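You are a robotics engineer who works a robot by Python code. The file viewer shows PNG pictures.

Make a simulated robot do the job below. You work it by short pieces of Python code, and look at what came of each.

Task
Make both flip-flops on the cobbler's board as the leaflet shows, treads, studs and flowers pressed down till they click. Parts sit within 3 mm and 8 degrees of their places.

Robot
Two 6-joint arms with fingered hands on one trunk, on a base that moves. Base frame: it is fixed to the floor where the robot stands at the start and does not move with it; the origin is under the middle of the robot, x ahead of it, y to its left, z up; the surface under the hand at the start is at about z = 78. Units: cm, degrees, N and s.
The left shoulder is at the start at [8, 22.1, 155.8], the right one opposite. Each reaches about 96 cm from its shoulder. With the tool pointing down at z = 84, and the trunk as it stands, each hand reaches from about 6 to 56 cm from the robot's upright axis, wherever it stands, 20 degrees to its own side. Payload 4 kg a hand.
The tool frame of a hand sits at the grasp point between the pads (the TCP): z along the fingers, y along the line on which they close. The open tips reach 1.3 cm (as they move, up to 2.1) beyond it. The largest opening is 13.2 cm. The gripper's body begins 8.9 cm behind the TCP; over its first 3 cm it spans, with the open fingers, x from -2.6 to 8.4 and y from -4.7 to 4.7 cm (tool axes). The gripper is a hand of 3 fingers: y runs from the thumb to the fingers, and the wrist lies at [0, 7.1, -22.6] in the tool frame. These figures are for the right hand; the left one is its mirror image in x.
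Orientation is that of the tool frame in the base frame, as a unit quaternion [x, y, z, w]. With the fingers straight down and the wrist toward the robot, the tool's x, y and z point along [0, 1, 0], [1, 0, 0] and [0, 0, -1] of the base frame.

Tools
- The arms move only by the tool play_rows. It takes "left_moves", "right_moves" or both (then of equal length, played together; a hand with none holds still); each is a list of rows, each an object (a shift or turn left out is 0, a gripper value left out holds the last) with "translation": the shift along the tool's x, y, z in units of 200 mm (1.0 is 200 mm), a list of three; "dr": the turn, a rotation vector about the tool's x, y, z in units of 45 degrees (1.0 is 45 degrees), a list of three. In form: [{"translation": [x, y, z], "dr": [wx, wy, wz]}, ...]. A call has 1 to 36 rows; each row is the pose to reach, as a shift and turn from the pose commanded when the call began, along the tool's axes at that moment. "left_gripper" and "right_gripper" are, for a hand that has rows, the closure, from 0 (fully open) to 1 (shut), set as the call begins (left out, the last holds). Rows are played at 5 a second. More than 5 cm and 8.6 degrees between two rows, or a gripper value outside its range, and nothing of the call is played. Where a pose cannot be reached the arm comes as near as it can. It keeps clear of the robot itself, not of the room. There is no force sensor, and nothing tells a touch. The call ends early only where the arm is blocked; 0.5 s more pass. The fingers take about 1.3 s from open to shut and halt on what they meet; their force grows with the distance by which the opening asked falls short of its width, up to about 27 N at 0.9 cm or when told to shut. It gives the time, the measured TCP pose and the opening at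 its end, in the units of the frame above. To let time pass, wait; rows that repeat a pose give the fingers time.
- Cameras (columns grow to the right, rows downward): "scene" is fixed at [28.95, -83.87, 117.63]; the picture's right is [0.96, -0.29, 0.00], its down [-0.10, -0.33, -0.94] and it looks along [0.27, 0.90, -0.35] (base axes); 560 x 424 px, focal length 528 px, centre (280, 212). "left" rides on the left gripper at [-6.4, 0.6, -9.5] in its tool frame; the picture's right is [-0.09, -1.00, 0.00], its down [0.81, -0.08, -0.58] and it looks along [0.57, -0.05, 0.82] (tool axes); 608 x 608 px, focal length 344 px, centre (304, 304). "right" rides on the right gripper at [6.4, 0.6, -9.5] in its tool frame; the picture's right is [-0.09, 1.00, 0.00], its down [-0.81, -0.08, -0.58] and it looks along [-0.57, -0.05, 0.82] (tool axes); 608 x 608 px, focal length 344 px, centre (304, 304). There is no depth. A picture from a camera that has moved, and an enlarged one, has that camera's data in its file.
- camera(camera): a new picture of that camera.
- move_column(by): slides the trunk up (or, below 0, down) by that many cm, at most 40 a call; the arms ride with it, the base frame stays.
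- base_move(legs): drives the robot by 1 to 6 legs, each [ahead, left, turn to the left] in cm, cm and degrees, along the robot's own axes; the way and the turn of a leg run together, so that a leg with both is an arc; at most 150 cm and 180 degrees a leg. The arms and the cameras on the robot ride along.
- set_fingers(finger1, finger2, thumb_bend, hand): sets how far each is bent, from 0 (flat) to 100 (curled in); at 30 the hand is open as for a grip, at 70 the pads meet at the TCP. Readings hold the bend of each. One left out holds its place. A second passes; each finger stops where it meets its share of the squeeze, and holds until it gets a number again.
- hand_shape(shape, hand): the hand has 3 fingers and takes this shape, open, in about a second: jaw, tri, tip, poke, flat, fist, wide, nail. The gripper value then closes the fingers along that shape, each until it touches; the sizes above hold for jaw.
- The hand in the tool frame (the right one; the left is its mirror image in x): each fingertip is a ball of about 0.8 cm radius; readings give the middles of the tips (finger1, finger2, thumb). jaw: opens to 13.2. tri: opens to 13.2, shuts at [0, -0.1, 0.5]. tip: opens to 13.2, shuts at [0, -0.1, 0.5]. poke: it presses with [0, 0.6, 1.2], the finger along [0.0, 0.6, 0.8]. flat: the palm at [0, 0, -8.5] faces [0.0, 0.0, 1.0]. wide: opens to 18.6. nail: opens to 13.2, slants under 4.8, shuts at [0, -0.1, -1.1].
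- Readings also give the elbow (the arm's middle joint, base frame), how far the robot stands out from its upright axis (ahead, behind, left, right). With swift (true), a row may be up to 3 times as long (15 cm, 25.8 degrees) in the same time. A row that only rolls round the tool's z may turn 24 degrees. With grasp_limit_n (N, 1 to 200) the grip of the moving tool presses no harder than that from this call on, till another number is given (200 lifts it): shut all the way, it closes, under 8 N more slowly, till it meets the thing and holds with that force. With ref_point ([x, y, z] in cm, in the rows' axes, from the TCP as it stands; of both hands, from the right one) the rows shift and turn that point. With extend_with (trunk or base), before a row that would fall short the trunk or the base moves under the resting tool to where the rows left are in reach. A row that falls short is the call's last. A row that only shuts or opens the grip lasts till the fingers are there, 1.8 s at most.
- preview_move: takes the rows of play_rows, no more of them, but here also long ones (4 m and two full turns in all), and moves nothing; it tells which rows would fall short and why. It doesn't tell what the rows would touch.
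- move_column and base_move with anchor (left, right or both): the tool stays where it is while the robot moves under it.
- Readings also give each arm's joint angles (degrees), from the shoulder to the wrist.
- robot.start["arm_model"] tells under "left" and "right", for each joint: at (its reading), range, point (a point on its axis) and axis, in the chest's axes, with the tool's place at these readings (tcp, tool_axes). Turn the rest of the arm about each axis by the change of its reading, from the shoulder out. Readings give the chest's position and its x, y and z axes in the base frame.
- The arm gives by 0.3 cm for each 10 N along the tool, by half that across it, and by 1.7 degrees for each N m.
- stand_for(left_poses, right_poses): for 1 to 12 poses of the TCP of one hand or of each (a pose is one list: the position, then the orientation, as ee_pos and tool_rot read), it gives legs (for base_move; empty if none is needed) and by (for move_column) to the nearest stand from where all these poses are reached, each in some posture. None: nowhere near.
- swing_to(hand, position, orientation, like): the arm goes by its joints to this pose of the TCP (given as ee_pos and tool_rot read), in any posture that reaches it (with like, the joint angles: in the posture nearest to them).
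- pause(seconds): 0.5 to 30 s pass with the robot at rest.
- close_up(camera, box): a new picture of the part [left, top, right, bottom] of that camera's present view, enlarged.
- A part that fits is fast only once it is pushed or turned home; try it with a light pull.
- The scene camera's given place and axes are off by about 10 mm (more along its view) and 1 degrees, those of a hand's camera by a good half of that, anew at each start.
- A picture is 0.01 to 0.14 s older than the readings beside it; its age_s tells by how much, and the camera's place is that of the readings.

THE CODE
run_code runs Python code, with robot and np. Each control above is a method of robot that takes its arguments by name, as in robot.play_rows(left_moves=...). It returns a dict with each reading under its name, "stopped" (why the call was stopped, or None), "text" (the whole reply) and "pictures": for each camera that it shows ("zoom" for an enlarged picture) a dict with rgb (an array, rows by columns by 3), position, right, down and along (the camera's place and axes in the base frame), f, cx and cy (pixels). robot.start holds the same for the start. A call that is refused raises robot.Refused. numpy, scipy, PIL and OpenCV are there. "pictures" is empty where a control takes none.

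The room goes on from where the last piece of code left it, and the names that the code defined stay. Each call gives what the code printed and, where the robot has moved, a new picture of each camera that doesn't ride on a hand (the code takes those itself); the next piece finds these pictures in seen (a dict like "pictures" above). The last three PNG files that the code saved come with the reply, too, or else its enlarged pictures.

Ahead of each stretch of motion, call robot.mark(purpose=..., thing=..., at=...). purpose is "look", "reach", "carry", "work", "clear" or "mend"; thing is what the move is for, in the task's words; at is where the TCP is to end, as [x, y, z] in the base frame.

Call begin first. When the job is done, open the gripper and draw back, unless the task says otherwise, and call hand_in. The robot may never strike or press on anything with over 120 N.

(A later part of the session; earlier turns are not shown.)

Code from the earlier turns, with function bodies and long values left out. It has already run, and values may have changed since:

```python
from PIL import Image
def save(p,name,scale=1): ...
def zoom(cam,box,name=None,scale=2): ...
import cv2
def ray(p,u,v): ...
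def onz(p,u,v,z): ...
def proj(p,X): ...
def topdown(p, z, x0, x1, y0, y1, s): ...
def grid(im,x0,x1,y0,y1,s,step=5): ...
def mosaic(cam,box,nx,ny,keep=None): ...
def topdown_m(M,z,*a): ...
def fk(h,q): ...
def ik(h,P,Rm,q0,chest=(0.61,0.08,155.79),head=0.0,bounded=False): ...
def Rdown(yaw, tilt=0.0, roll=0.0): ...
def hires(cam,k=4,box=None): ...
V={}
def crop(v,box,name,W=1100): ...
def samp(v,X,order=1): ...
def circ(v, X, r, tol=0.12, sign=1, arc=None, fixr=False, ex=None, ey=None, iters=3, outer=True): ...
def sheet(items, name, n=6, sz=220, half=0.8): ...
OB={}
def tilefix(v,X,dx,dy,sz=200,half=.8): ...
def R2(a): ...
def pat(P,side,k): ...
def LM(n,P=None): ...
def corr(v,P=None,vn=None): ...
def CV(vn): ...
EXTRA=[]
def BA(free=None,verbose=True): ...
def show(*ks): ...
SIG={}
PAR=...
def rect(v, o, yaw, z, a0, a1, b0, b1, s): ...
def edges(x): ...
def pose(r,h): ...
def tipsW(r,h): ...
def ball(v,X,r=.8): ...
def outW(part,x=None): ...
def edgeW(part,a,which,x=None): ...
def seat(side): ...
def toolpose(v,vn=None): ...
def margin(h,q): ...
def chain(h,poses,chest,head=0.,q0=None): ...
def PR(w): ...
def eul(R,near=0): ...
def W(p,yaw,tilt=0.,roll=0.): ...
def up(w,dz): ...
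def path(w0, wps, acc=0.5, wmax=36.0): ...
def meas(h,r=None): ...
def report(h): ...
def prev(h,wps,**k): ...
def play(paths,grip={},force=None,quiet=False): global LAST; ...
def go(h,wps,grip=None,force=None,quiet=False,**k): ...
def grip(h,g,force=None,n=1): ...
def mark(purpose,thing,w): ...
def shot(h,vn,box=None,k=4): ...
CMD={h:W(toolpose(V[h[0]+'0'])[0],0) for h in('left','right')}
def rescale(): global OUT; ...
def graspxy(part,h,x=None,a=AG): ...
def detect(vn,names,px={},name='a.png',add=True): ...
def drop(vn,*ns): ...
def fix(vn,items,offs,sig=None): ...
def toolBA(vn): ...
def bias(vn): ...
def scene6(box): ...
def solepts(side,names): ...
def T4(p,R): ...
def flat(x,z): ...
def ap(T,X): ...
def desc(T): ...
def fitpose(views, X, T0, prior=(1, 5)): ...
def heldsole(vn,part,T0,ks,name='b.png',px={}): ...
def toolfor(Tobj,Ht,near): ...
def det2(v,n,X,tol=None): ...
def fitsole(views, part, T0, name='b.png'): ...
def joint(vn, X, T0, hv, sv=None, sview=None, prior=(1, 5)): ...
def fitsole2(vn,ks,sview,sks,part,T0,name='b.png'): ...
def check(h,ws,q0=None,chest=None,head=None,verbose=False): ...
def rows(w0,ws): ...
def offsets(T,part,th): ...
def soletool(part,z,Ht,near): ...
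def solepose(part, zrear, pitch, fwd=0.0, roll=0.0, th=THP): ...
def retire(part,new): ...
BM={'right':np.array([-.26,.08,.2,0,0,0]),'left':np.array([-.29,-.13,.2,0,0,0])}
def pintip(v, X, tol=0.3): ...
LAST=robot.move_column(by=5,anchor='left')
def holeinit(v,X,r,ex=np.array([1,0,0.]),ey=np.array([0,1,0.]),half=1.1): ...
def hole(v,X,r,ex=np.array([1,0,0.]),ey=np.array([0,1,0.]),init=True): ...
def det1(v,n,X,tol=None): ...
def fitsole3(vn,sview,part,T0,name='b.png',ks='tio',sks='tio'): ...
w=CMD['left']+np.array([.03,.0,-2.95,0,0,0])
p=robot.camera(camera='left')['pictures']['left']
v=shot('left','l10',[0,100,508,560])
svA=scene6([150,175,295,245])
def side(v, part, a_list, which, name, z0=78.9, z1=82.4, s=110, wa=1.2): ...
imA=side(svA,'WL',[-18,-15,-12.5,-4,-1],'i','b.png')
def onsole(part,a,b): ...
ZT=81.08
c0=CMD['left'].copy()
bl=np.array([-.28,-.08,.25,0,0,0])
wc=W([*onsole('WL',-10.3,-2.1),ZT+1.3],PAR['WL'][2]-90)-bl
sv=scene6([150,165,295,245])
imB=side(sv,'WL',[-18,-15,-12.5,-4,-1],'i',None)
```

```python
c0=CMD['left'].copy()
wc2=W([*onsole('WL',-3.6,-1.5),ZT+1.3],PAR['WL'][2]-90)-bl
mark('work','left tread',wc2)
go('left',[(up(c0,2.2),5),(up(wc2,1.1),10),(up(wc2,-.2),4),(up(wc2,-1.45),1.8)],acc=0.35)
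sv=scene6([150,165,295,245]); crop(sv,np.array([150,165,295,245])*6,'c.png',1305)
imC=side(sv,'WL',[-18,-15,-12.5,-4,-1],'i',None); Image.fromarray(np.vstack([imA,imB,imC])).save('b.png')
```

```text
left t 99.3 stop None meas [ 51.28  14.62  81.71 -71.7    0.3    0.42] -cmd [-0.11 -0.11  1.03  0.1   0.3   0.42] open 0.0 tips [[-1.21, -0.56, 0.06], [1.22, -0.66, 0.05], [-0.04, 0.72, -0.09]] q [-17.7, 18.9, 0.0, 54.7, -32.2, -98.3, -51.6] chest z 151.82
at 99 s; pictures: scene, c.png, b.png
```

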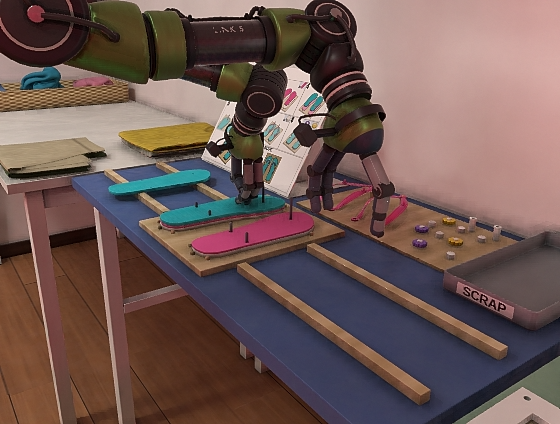

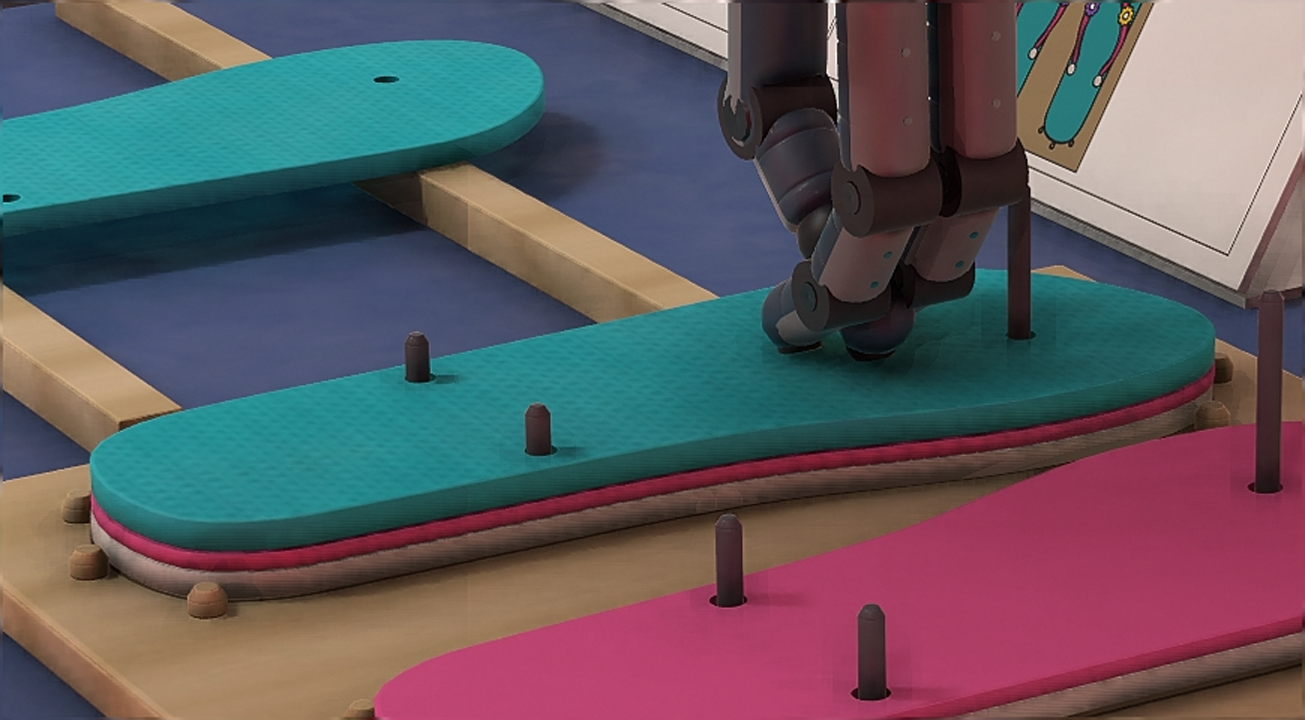

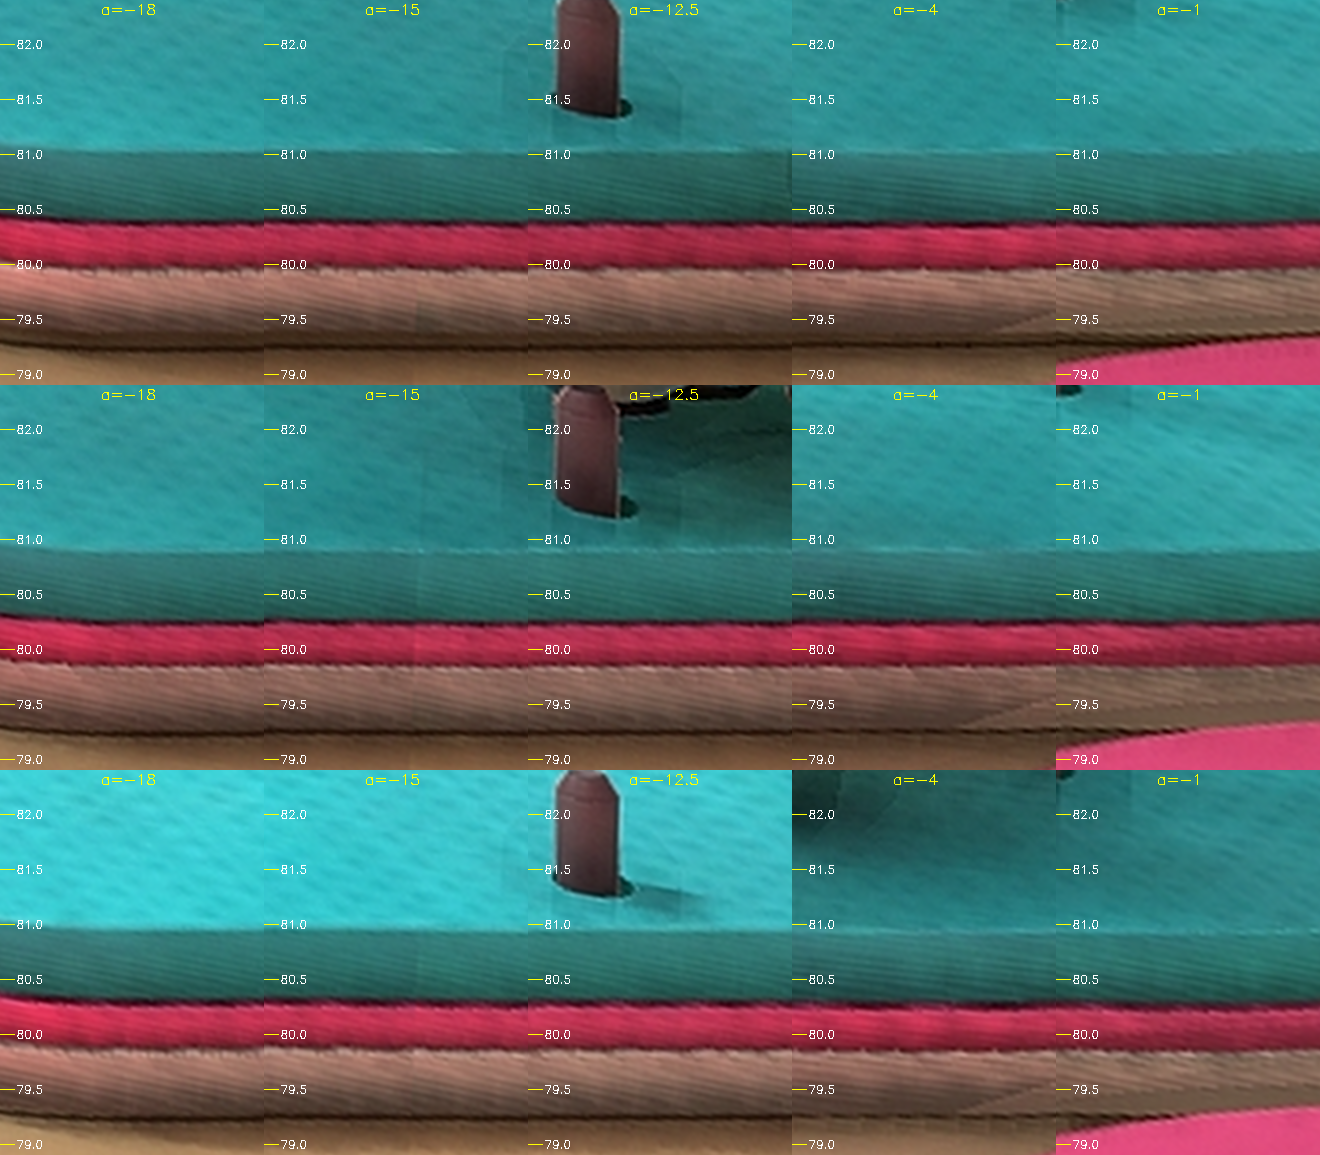

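```python
c0=CMD['left'].copy()
g,yaw,wd=graspxy('tL','left',PAR['WL'],a=-8.5); gp=W([*g,80.88+0.47],yaw)-bl
mark('work','left tread',up(gp,.4))
go('left',[(up(c0,2.6),5)],acc=0.3,quiet=True)
go('left',[(up(gp,2.2),4)],grip=0.27,acc=0.3)
go('left',[(gp,4)],acc=0.3)
svD=scene6([150,175,295,245])
grip('left',1.0,force=7)
go('left',[(up(gp,.45),1.5)],acc=0.2)
sv=scene6([150,165,295,245]); crop(sv,np.array([150,165,295,245])*6,'c.png',1305)
Image.fromarray(np.vstack([imA,side(svD,'WL',[-18,-15,-12.5,-4,-1],'i',None),side(sv,'WL',[-18,-15,-12.5,-4,-1],'i',None)])).save('b.png')
```

```text
left t 103.1 stop None meas [ 46.34  13.65  83.63 -71.81   0.02   0.11] -cmd [-0.25 -0.    0.33 -0.02  0.02  0.11] open 9.57 tips [[-1.2, 5.61, 0.53], [1.15, 5.6, 0.54], [0.11, -5.63, 0.43]] q [-20.8, 9.4, 0.0, 71.4, -31.5, -106.0, -52.9] chest z 151.95
left t 104.7 stop None meas [ 46.09  13.58  81.46 -71.81   0.02   0.11] -cmd [-0.5  -0.07  0.36 -0.02  0.02  0.11] open 9.57 tips [[-1.2, 5.61, 0.53], [1.15, 5.6, 0.54], [0.11, -5.63, 0.43]] q [-20.9, 10.4, 0.0, 66.3, -30.9, -102.6, -50.6] chest z 151.95
left t 106.2 stop None meas [ 46.08  13.6   81.45 -71.81   0.04   0.23] -cmd [-0.51 -0.05  0.35 -0.02  0.04  0.23] open 7.57 tips [[-1.11, 4.52, 0.42], [1.16, 4.65, 0.54], [-0.11, -4.75, 0.36]] q [-20.9, 10.4, 0.0, 66.3, -30.9, -102.6, -50.6] chest z 151.95
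left t 107.1 stop None meas [ 46.28  13.56  81.77 -71.81  -0.08   0.24] -cmd [-0.31 -0.09  0.22 -0.02 -0.08  0.24] open 7.59 tips [[-1.21, 4.36, 0.45], [1.16, 4.65, 0.54], [-0.11, -4.75, 0.36]] q [-20.9, 10.4, 0.0, 67.0, -31.0, -103.1, -51.0] chest z 151.94
at 107 s; pictures: scene, c.png, b.png
```

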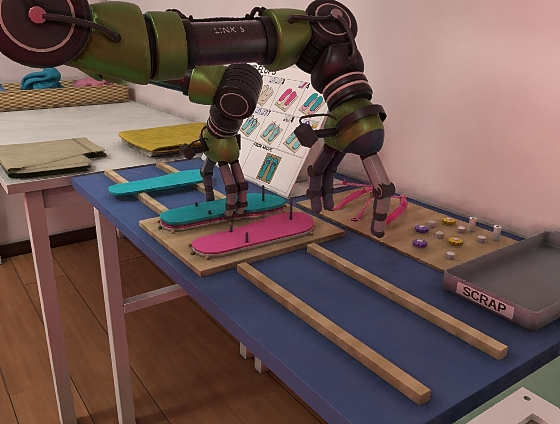

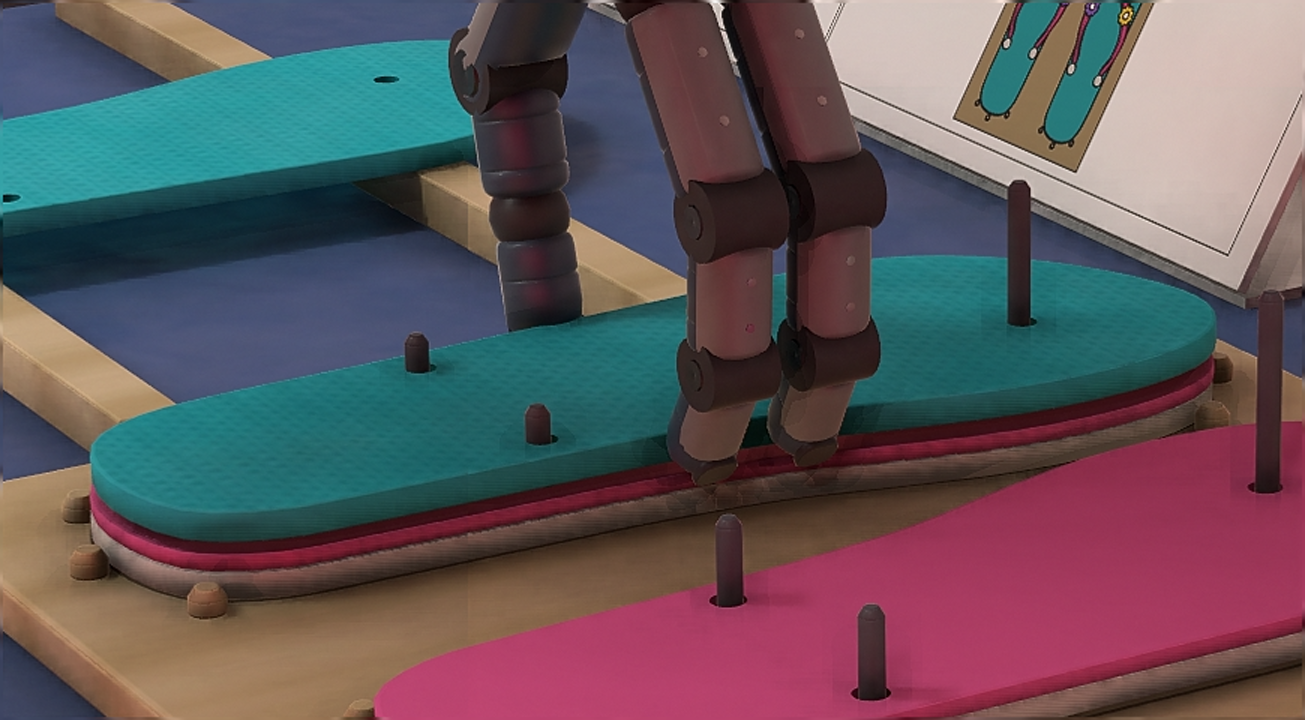

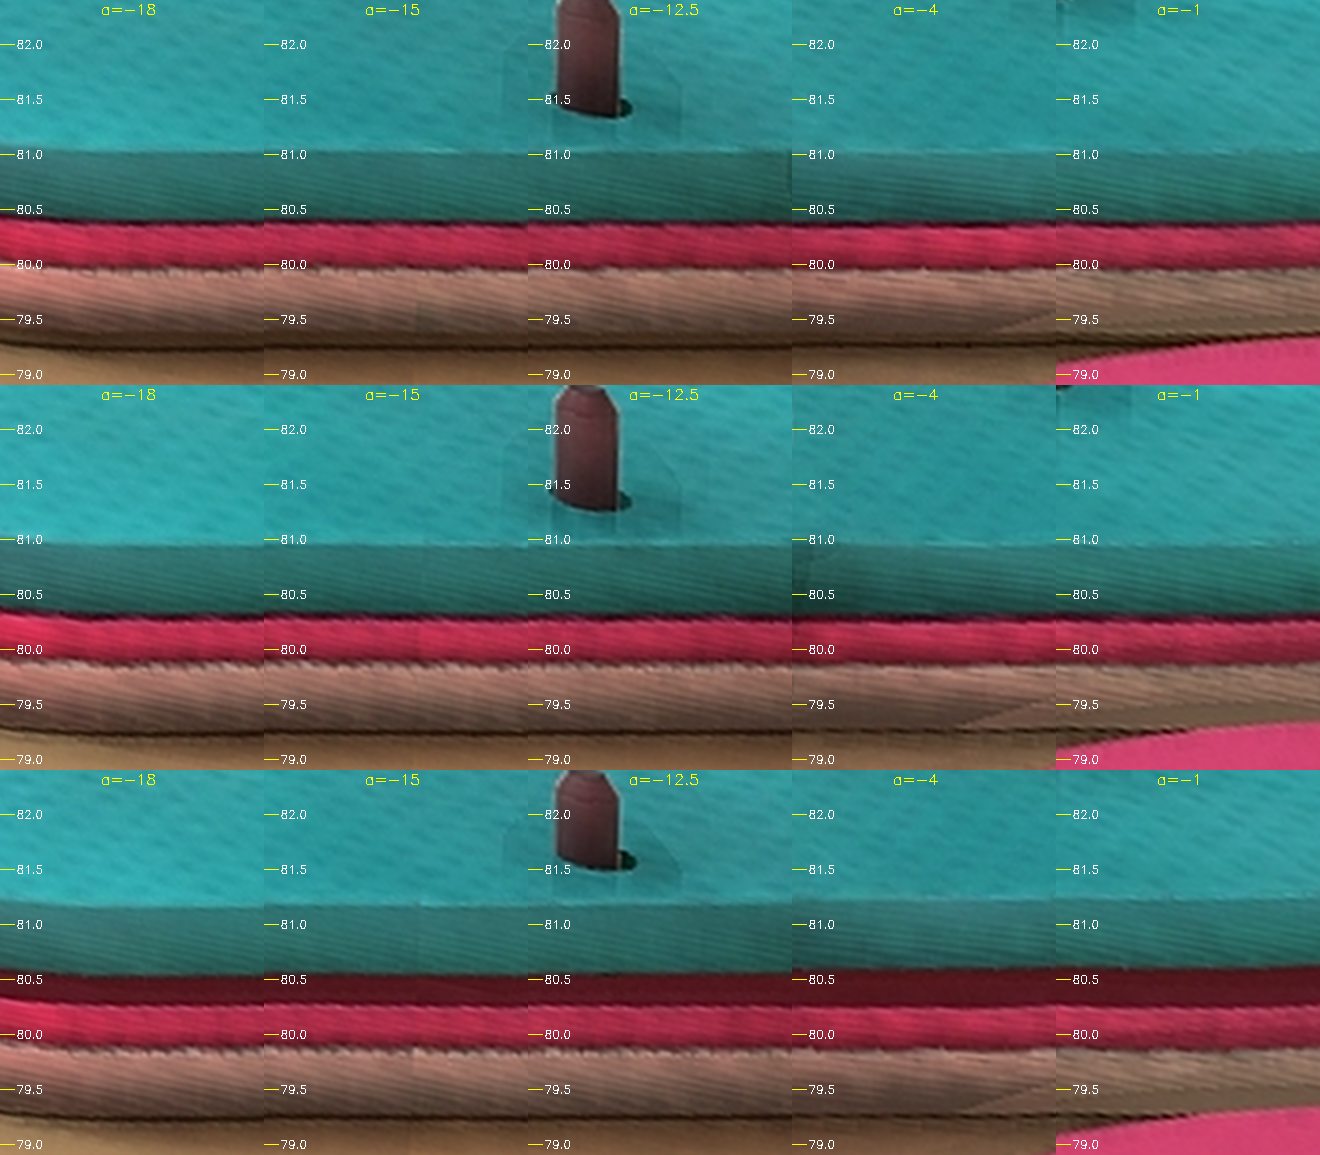

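```python
for nm,s_ in(('before',svA),('after',svD),('now',sv)):
    print(nm,[np.round(pintip(s_,LM('WL_'+k+'^'))['X']-LM('WL_'+k+'^'),3).tolist() for k in'tio'])
def tile(v,X,half,sz=420,gain=1.4):
    uv=proj(v,X); d=(X-v['position'])@v['along']; s=sz/(2*half*v['f']/d)
    A=np.array([[s,0,sz/2-.5-(uv[0]-.5)*s],[0,s,sz/2-.5-(uv[1]-.5)*s]])
    return np.clip(cv2.warpAffine(v['rgb'],A,(sz,sz),flags=cv2.INTER_CUBIC)*float(gain),0,255).astype(np.uint8)
Xs=[np.r_[onsole('WL',-20.3,-1),80.3],np.r_[onsole('WL',-12.65,1),80.9],np.r_[onsole('WL',3.8,.5),80.3]]
Image.fromarray(np.vstack([np.hstack([tile(s_,X,1.9) for X in Xs]) for s_ in(svA,svD,sv)])).save('a.png')
v=shot('left','l11',[100,100,508,560]); crop(v,[600,500,2000,2000],'b.png',1100)
```

```text
before [[0.005, -0.001, -0.0], [0.01, -0.002, 0.014], [0.005, -0.001, -0.067]]
after [[-0.01, 0.003, -0.105], [-0.005, 0.001, -0.091], [-0.01, 0.001, -0.172]]
now [[-0.01, 0.003, -0.105], [0.0, 0.0, -0.096], [-0.01, 0.001, -0.167]]
l11 cam-derived pose - cmd [-0.28 -0.14  0.21 -0.15  0.04  0.2 ]
at 107 s; pictures: a.png, b.png
```

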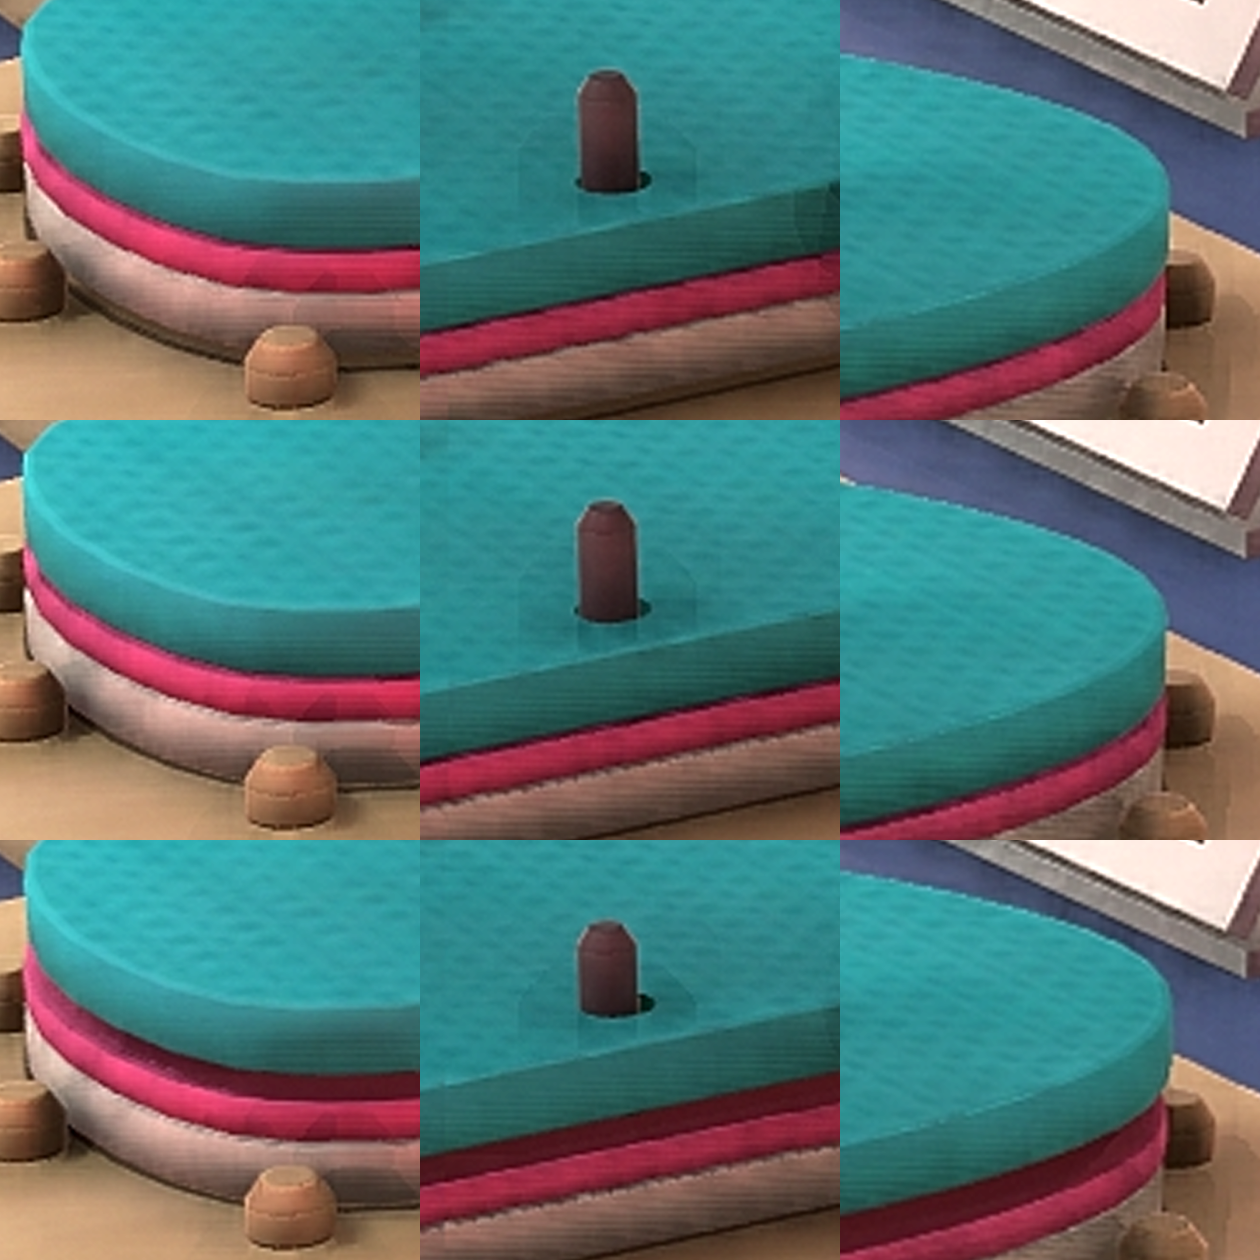

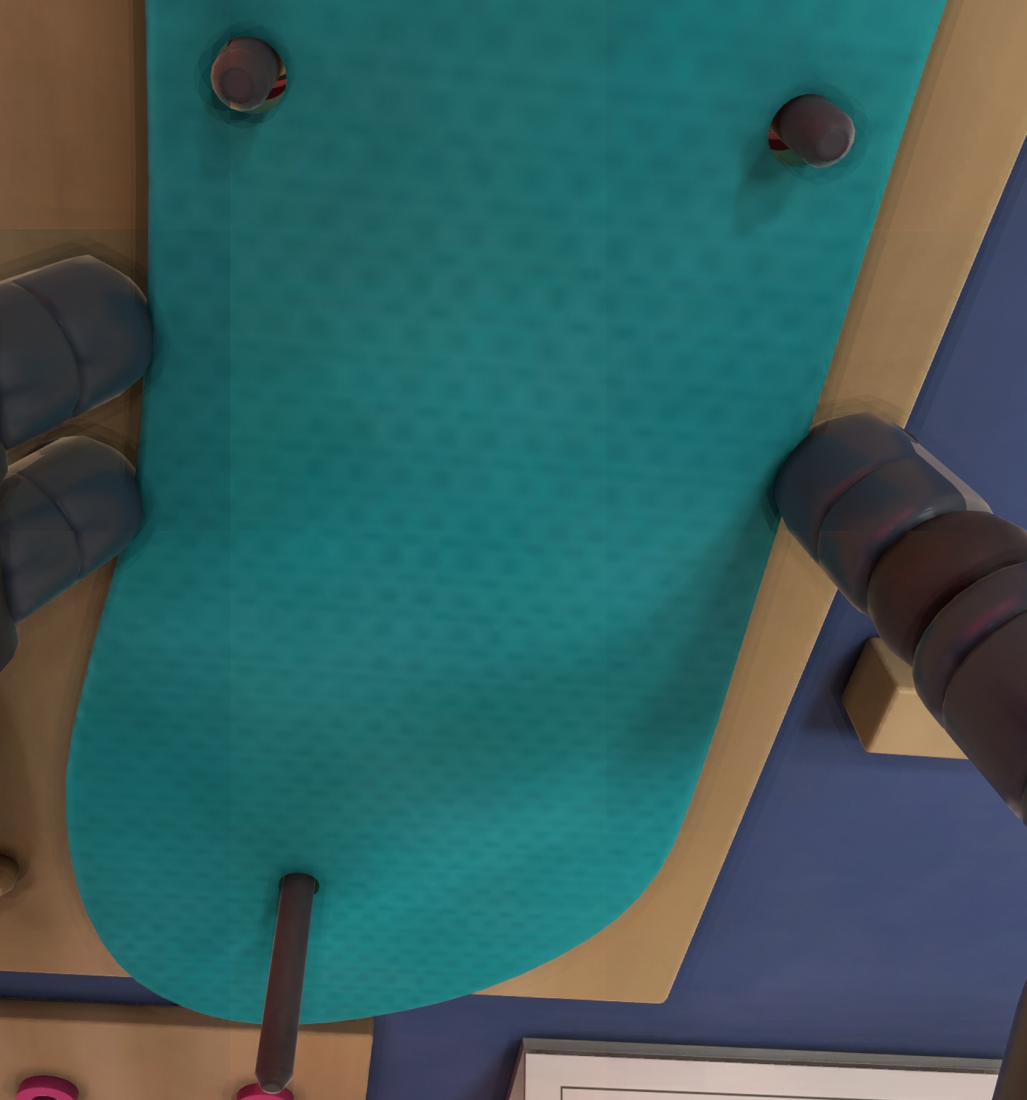

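```python
mark('carry','left footbed',up(CMD['left'],-.35))
go('left',[(up(CMD['left'],-.35),1.5)],acc=0.2,quiet=True)
mark('clear','left footbed',CMD['left'])
grip('left',0.29)
svE=scene6([150,175,325,262])
print([np.round(pintip(svE,LM(p_+'_'+k+'^'))['X']-LM(p_+'_'+k+'^'),3).tolist() for p_ in('WL','WR') for k in'tio'])
BM['left']=np.array([-.29,-.09,.24,0,0,0]); BM['right']=np.array([-.26,.06,.13,0,0,0])
g,yaw,wd=graspxy('tR','left'); gw=W([*g,PAR['zt'][0]-0.3+0.47],yaw); gc=gw-BM['left']
c0=CMD['left'].copy()
wl=[(up(c0,4.0),8),(up(gc,5),17),(up(gc,1.5),9),(gc,4)]
wc=W([*onsole('WR',-8.0,-2.0),80.34+1.3],PAR['WR'][2]+90)-BM['right']
wr=[(up(wc,5.0),13),(up(wc,0.5),7)]
pl=path(c0,wl); pr=path(CMD['right'],wr); pr=np.vstack([[CMD['right']]*3,pr]); print(len(pl),len(pr))
if prev('left',wl) and prev('right',wr+[(up(wc,-1.2),2)]):
    mark('work','right tread',wc)
    play({'left':pl,'right':pr},{'right':0.72},force=200)
    go('right',[(up(wc,-1.2),1.8)],acc=0.3)
    sv=scene6([150,175,325,262]); crop(sv,np.array([150,175,325,262])*6,'c.png',1400)
    print([np.round(pintip(sv,LM(p_+'_'+k+'^'))['X']-LM(p_+'_'+k+'^'),3).tolist() for p_ in('WL','WR') for k in'tio'])
```

```text
left t 109.1 stop None meas [ 46.18  13.46  81.35 -71.83   0.02   0.11] -cmd [-0.41 -0.19  0.15 -0.03  0.02  0.11] open 9.28 tips [[-1.13, 5.43, 0.46], [1.17, 5.47, 0.5], [-0.01, -5.5, 0.44]] q [-20.9, 10.5, 0.0, 66.3, -30.9, -102.6, -50.7] chest z 151.95
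[[-0.01, 0.003, -0.105], [-0.005, 0.001, -0.096], [-0.01, 0.001, -0.172], [0.0, 0.0, -0.051], [0.005, -0.001, 0.073], [0.0, 0.0, 0.013]]
17 18
17 rows; every row is in reach
20 rows; right hand would fall short: row 9, 10, 11, 12, 13, 14, 15, 16, 17, 18, 19, 20 (row 9: the arm would meet the other arm; short by 1.4 cm and 0.0 degrees; no clear posture reaches the last pose from here; it does with the base 7.1 cm ahead and 7.1 to the left; it does with the tool turned by [26.0, -14.0, 0.0] degrees about the base axes; with extend_with the robot looks for a place from which the rows are in reach)
right fingertips at the last pose, as now bent (base frame): [[48.0, 5.8, 79.8], [50.2, 6.6, 79.8], [52.3, -4.4, 80.0]]
at 109 s; pictures: scene, 956_zoom.png, 957_zoom.png, 958_zoom.png
```

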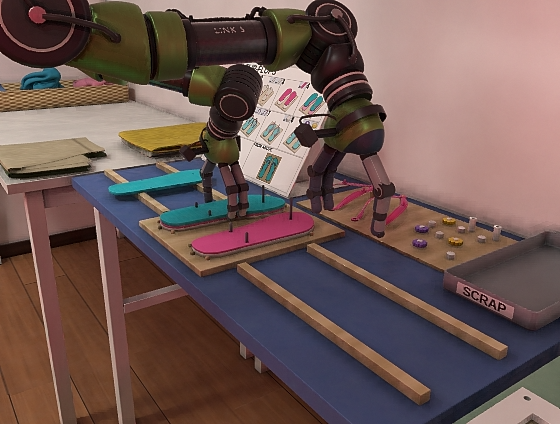

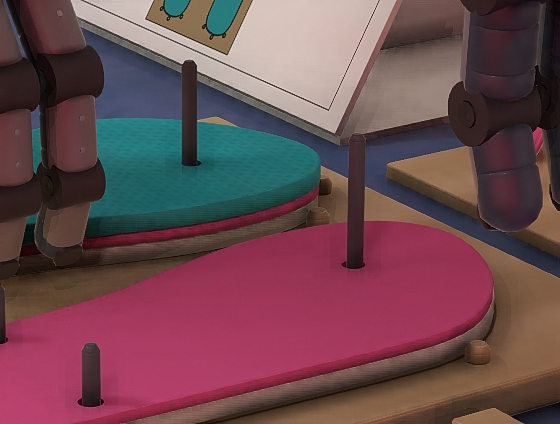

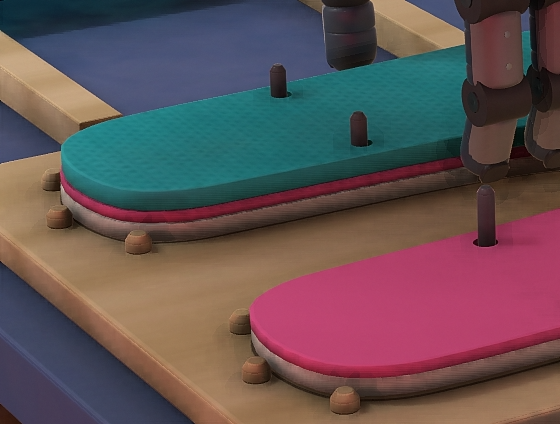

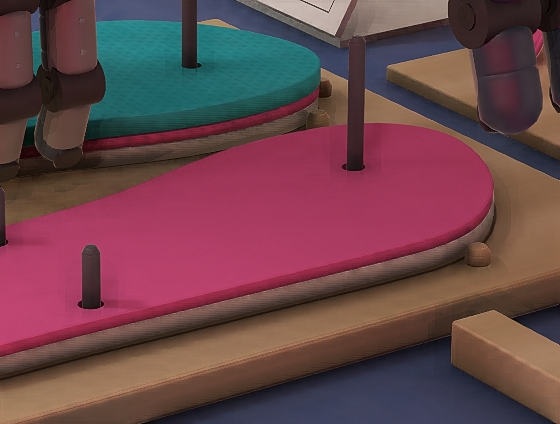

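```python
def prev2(paths):
    n=max(len(p) for p in paths.values()); paths={h:np.vstack([p]+[p[-1:]]*(n-len(p))) for h,p in paths.items()}
    idx=np.unique(np.round(np.linspace(0,n-1,min(n,36))).astype(int))
    r=robot.preview_move(**{h+'_moves':rows(CMD[h],p[idx]) for h,p in paths.items()}); ok='fall short' not in r['text']; print(r['text'].split(chr(10))[0] if ok else r['text']); return ok
def tipdz(s_,parts=('WL','WR')): return [np.round(pintip(s_,LM(p_+'_'+k+'^'))['X']-LM(p_+'_'+k+'^'),3).tolist() for p_ in parts for k in'tio']
if prev2({'left':pl,'right':np.vstack([pr,[up(wc,-1.2)]])}):
    mark('work','right tread',wc)
    play({'left':pl,'right':pr},{'right':0.72},force=200)
    go('right',[(up(wc,-1.2),1.8)],acc=0.3)
    sv=scene6([150,175,325,262]); crop(sv,np.array([150,175,325,262])*6,'c.png',1400)
    print(tipdz(sv))
```

```text
every row is in reach
left t 113.6 stop None meas [ 36.31  37.24  80.29 -73.68   0.13   0.1 ] -cmd [-0.38 -0.11  0.26  0.21  0.13  0.1 ] open 9.32 tips [[-1.13, 5.43, 0.46], [1.17, 5.47, 0.5], [0.02, -5.58, 0.41]] q [15.3, -7.8, 0.0, 85.1, -40.7, -80.8, -80.7] chest z 151.88
right t 113.6 stop None meas [ 50.83   0.95  82.   106.55   0.02   0.11] -cmd [-0.23 -0.   -0.01 -0.11  0.02  0.11] open 3.77 tips [[1.24, 2.68, 0.56], [-1.19, 2.6, 0.6], [0.0, -2.83, 0.32]] q [-36.3, 24.3, 0.0, 47.3, -37.4, -87.8, -63.4] chest z 151.88
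right t 115.3 stop None meas [ 50.76   1.07  81.52 106.68  -0.21   0.15] -cmd [-0.3   0.12  1.21  0.02 -0.21  0.15] open 3.89 tips [[1.21, 2.55, 0.43], [-1.19, 2.6, 0.6], [0.0, -2.83, 0.32]] q [-36.3, 26.2, 0.0, 42.8, -37.6, -85.8, -61.8] chest z 151.88
[[-0.024, 0.007, -0.105], [-0.005, 0.001, -0.106], [-0.01, 0.001, -0.167], [0.005, -0.002, -0.141], [0.024, -0.005, -0.072], [0.024, -0.006, -0.087]]
at 115 s; pictures: scene, c.png
```

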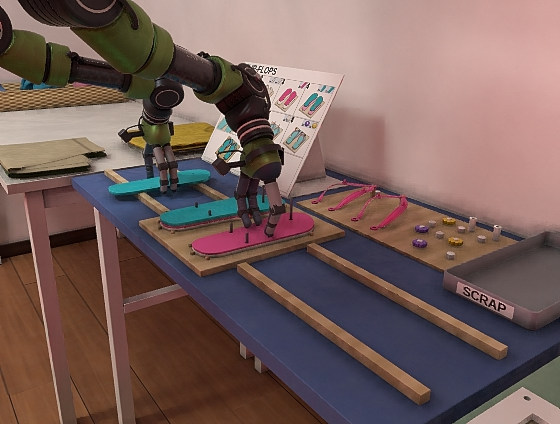

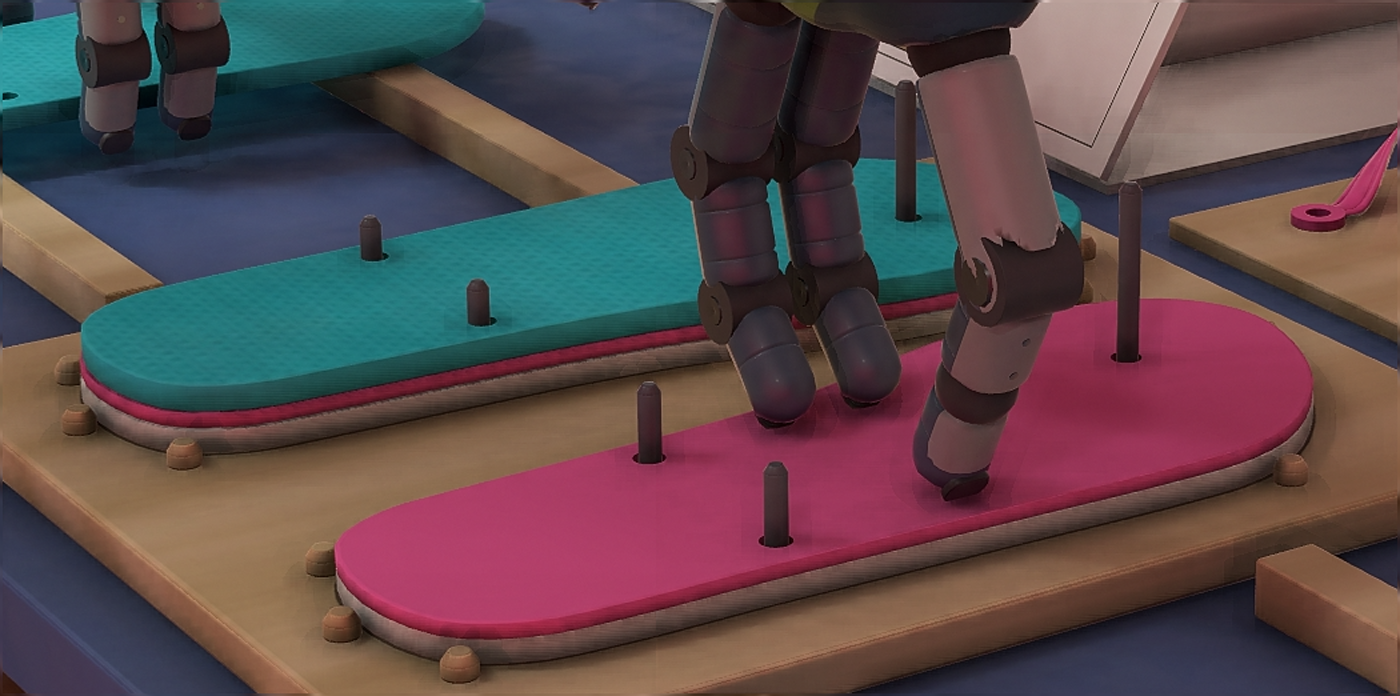

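```python
v=shot('right','r20',[100,100,508,560]); V['r20']['sig']=[.15,.15,.15,.2,.2,.2]
crop(v,[0,0,2432,2432],'a.png',1216)
c0=CMD['right'].copy(); park=W([57,-22,91],107)
mark('clear','right tread',park)
go('right',[(up(c0,5.5),8),(park,17)],grip=None)
V['s8']=hires('scene',6,[150,175,325,262]); sv=CV('s8'); crop(sv,np.array([150,175,325,262])*6,'c.png',1400)
print(tipdz(sv))
v=shot('left','l12',[100,100,608,560])
it=detect('l12',['tR_t','tR_i','tR_o'],name='b.png'); BA(free=['e_l12']); print(bias('l12'))
p,R=toolBA('l12'); Tp=p+np.array(LAST['left_fingertips'])@R.T; print(Tp,[round(np.linalg.norm(outW('tR')-t[:2],axis=1).min(),2) for t in Tp])
```

```text
r20 cam-derived pose - cmd [-0.16 -0.    1.3   0.12 -0.26  0.24]
right t 118.5 stop None meas [ 56.77 -21.97  91.38 106.8    0.     0.  ] -cmd [-0.23  0.03  0.38 -0.2   0.    0.  ] open 3.66 tips [[1.16, 2.6, 0.49], [-1.19, 2.6, 0.6], [0.01, -2.73, 0.38]] q [-8.2, 13.7, 0.0, 78.8, -39.6, -86.4, -98.0] chest z 151.74
[[-0.024, 0.007, -0.105], [-0.005, 0.001, -0.116], [-0.01, 0.001, -0.167], [0.005, -0.002, -0.146], [0.024, -0.005, -0.072], [0.024, -0.006, -0.102]]
l12 cam-derived pose - cmd [-0.22 -0.16  0.31  0.25  0.13  0.1 ]
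tR_t d [0.29 0.01] r 0.343 q 0.007
tR_i d [ 0.09 -0.03] r 0.343 q 0.008
tR_o d [ 0.11 -0.11] r 0.343 q 0.008
cost 32.6 n 350
[-0.281 -0.058  0.148  0.28   0.09   0.155]
[[36.855 31.762 79.701]
 [39.073 32.373 79.664]
 [34.851 42.649 79.782]] [np.float64(1.49), np.float64(1.46), np.float64(1.65)]
at 119 s; pictures: scene, a.png, c.png, b.png
```

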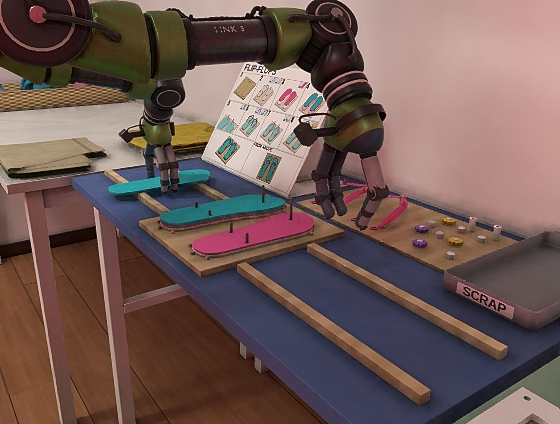

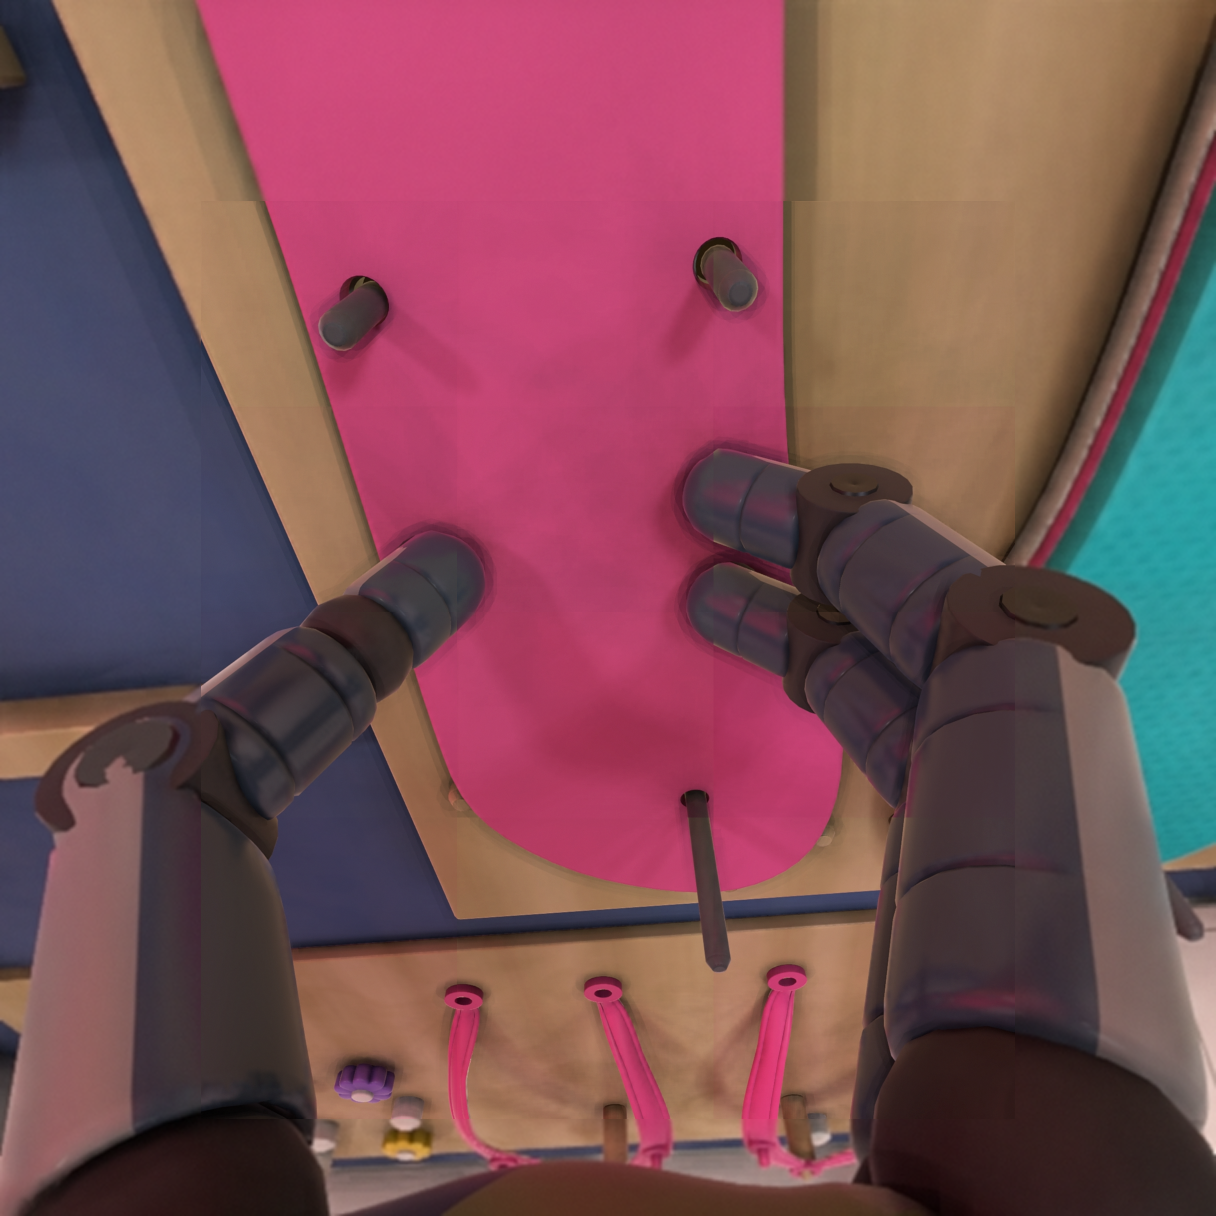

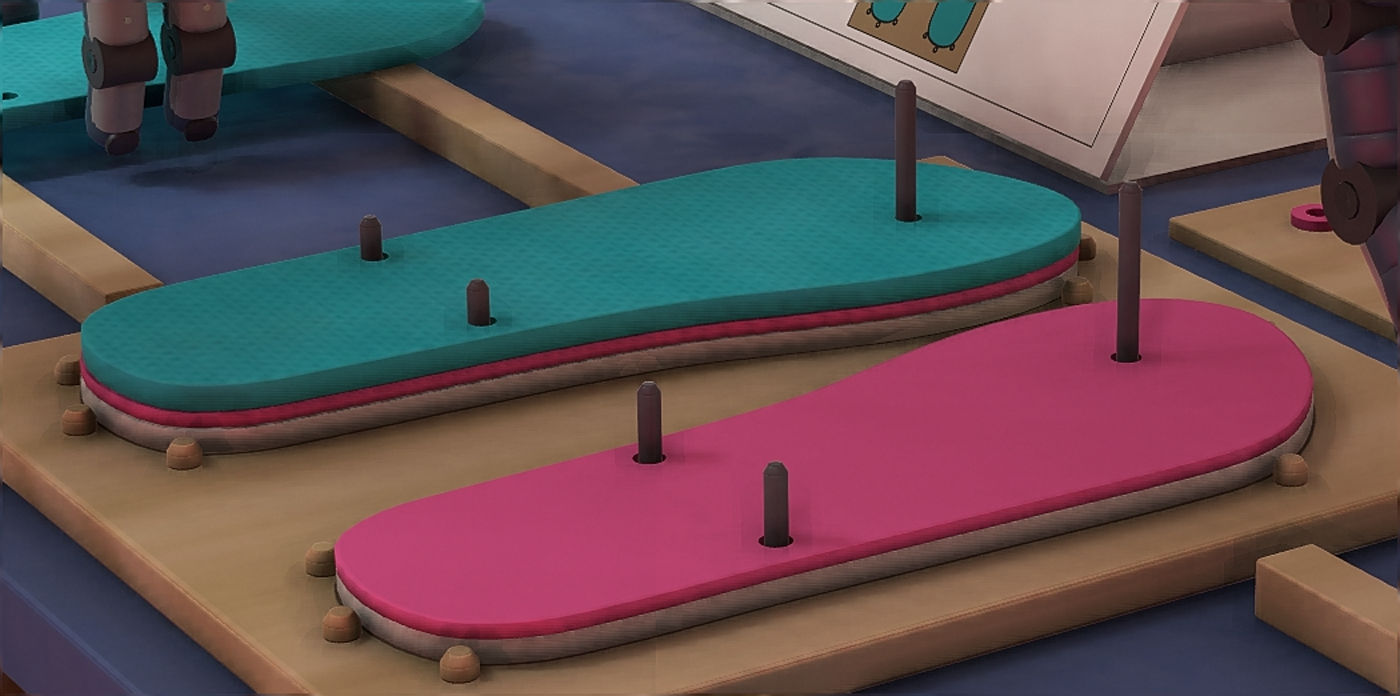

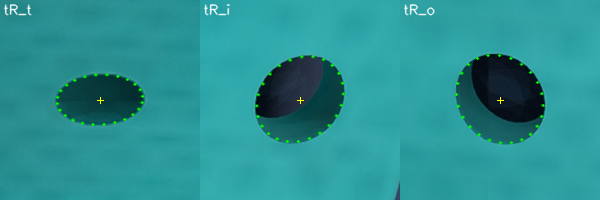

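```python
retire('WL','WL0'); retire('WR','WR3')
PAR['zWL']=PAR['zW']-0.1; PAR['zWR']=PAR['zW']-0.1
EXTRA.append(lambda P:np.array([P['zWL'][0]-P['zWR'][0],P['zW'][0]-.1-P['zWL'][0]])/0.015)
items=[]
for part in('WL','WR'):
    for k in'tio':
        n=part+'_'+k+'^'; c=pintip(sv,LM(n)); OB['s8',n]=c['uv']; SIG['s8',n]=.22
it1=detect('r20',['WR_i^','WR_o^','WR_t^','ringAr','ringAl','ringBr'],px={'WR_i^':(741,295),'WR_o^':(335,336),'WR_t^':(719,966),'ringAr':(464,1000),'ringAl':(603,993),'ringBr':(787,981)},name='a.png')
it2=detect('l11',['WL_i^','WL_o^','WL_t^','ringBr'],px={'WL_i^':(300+237*1500/1100/2,250+82*1500/1100/2),'WL_o^':(300+831*1500/1100/2,250+145*1500/1100/2),'WL_t^':(300+274*1500/1100/2,250+1085*1500/1100/2)},name='b.png')
```

```text
WR_i^ d [ 0.22 -0.12] r 0.115 q 0.018
WR_o^ d [ 0.22 -0.16] r 0.115 q 0.020
WR_t^ d [ 0.04 -0.31] r 0.115 q 0.014
ringAr d [ 0.27 -0.15] r 0.319 q 0.007
ringAl d [ 0.26 -0.13] r 0.328 q 0.008
ringBr d [ 0.24 -0.11] r 0.332 q 0.004
WL_i^ d [-0.01 -0.05] r 0.115 q 0.022
WL_o^ d [ 0.03 -0.02] r 0.115 q 0.023
WL_t^ d [0.06 0.05] r 0.115 q 0.022
ringBr d [-0.01  0.02] r 0.462 q 0.021
at 119 s; pictures: a.png, b.png
```

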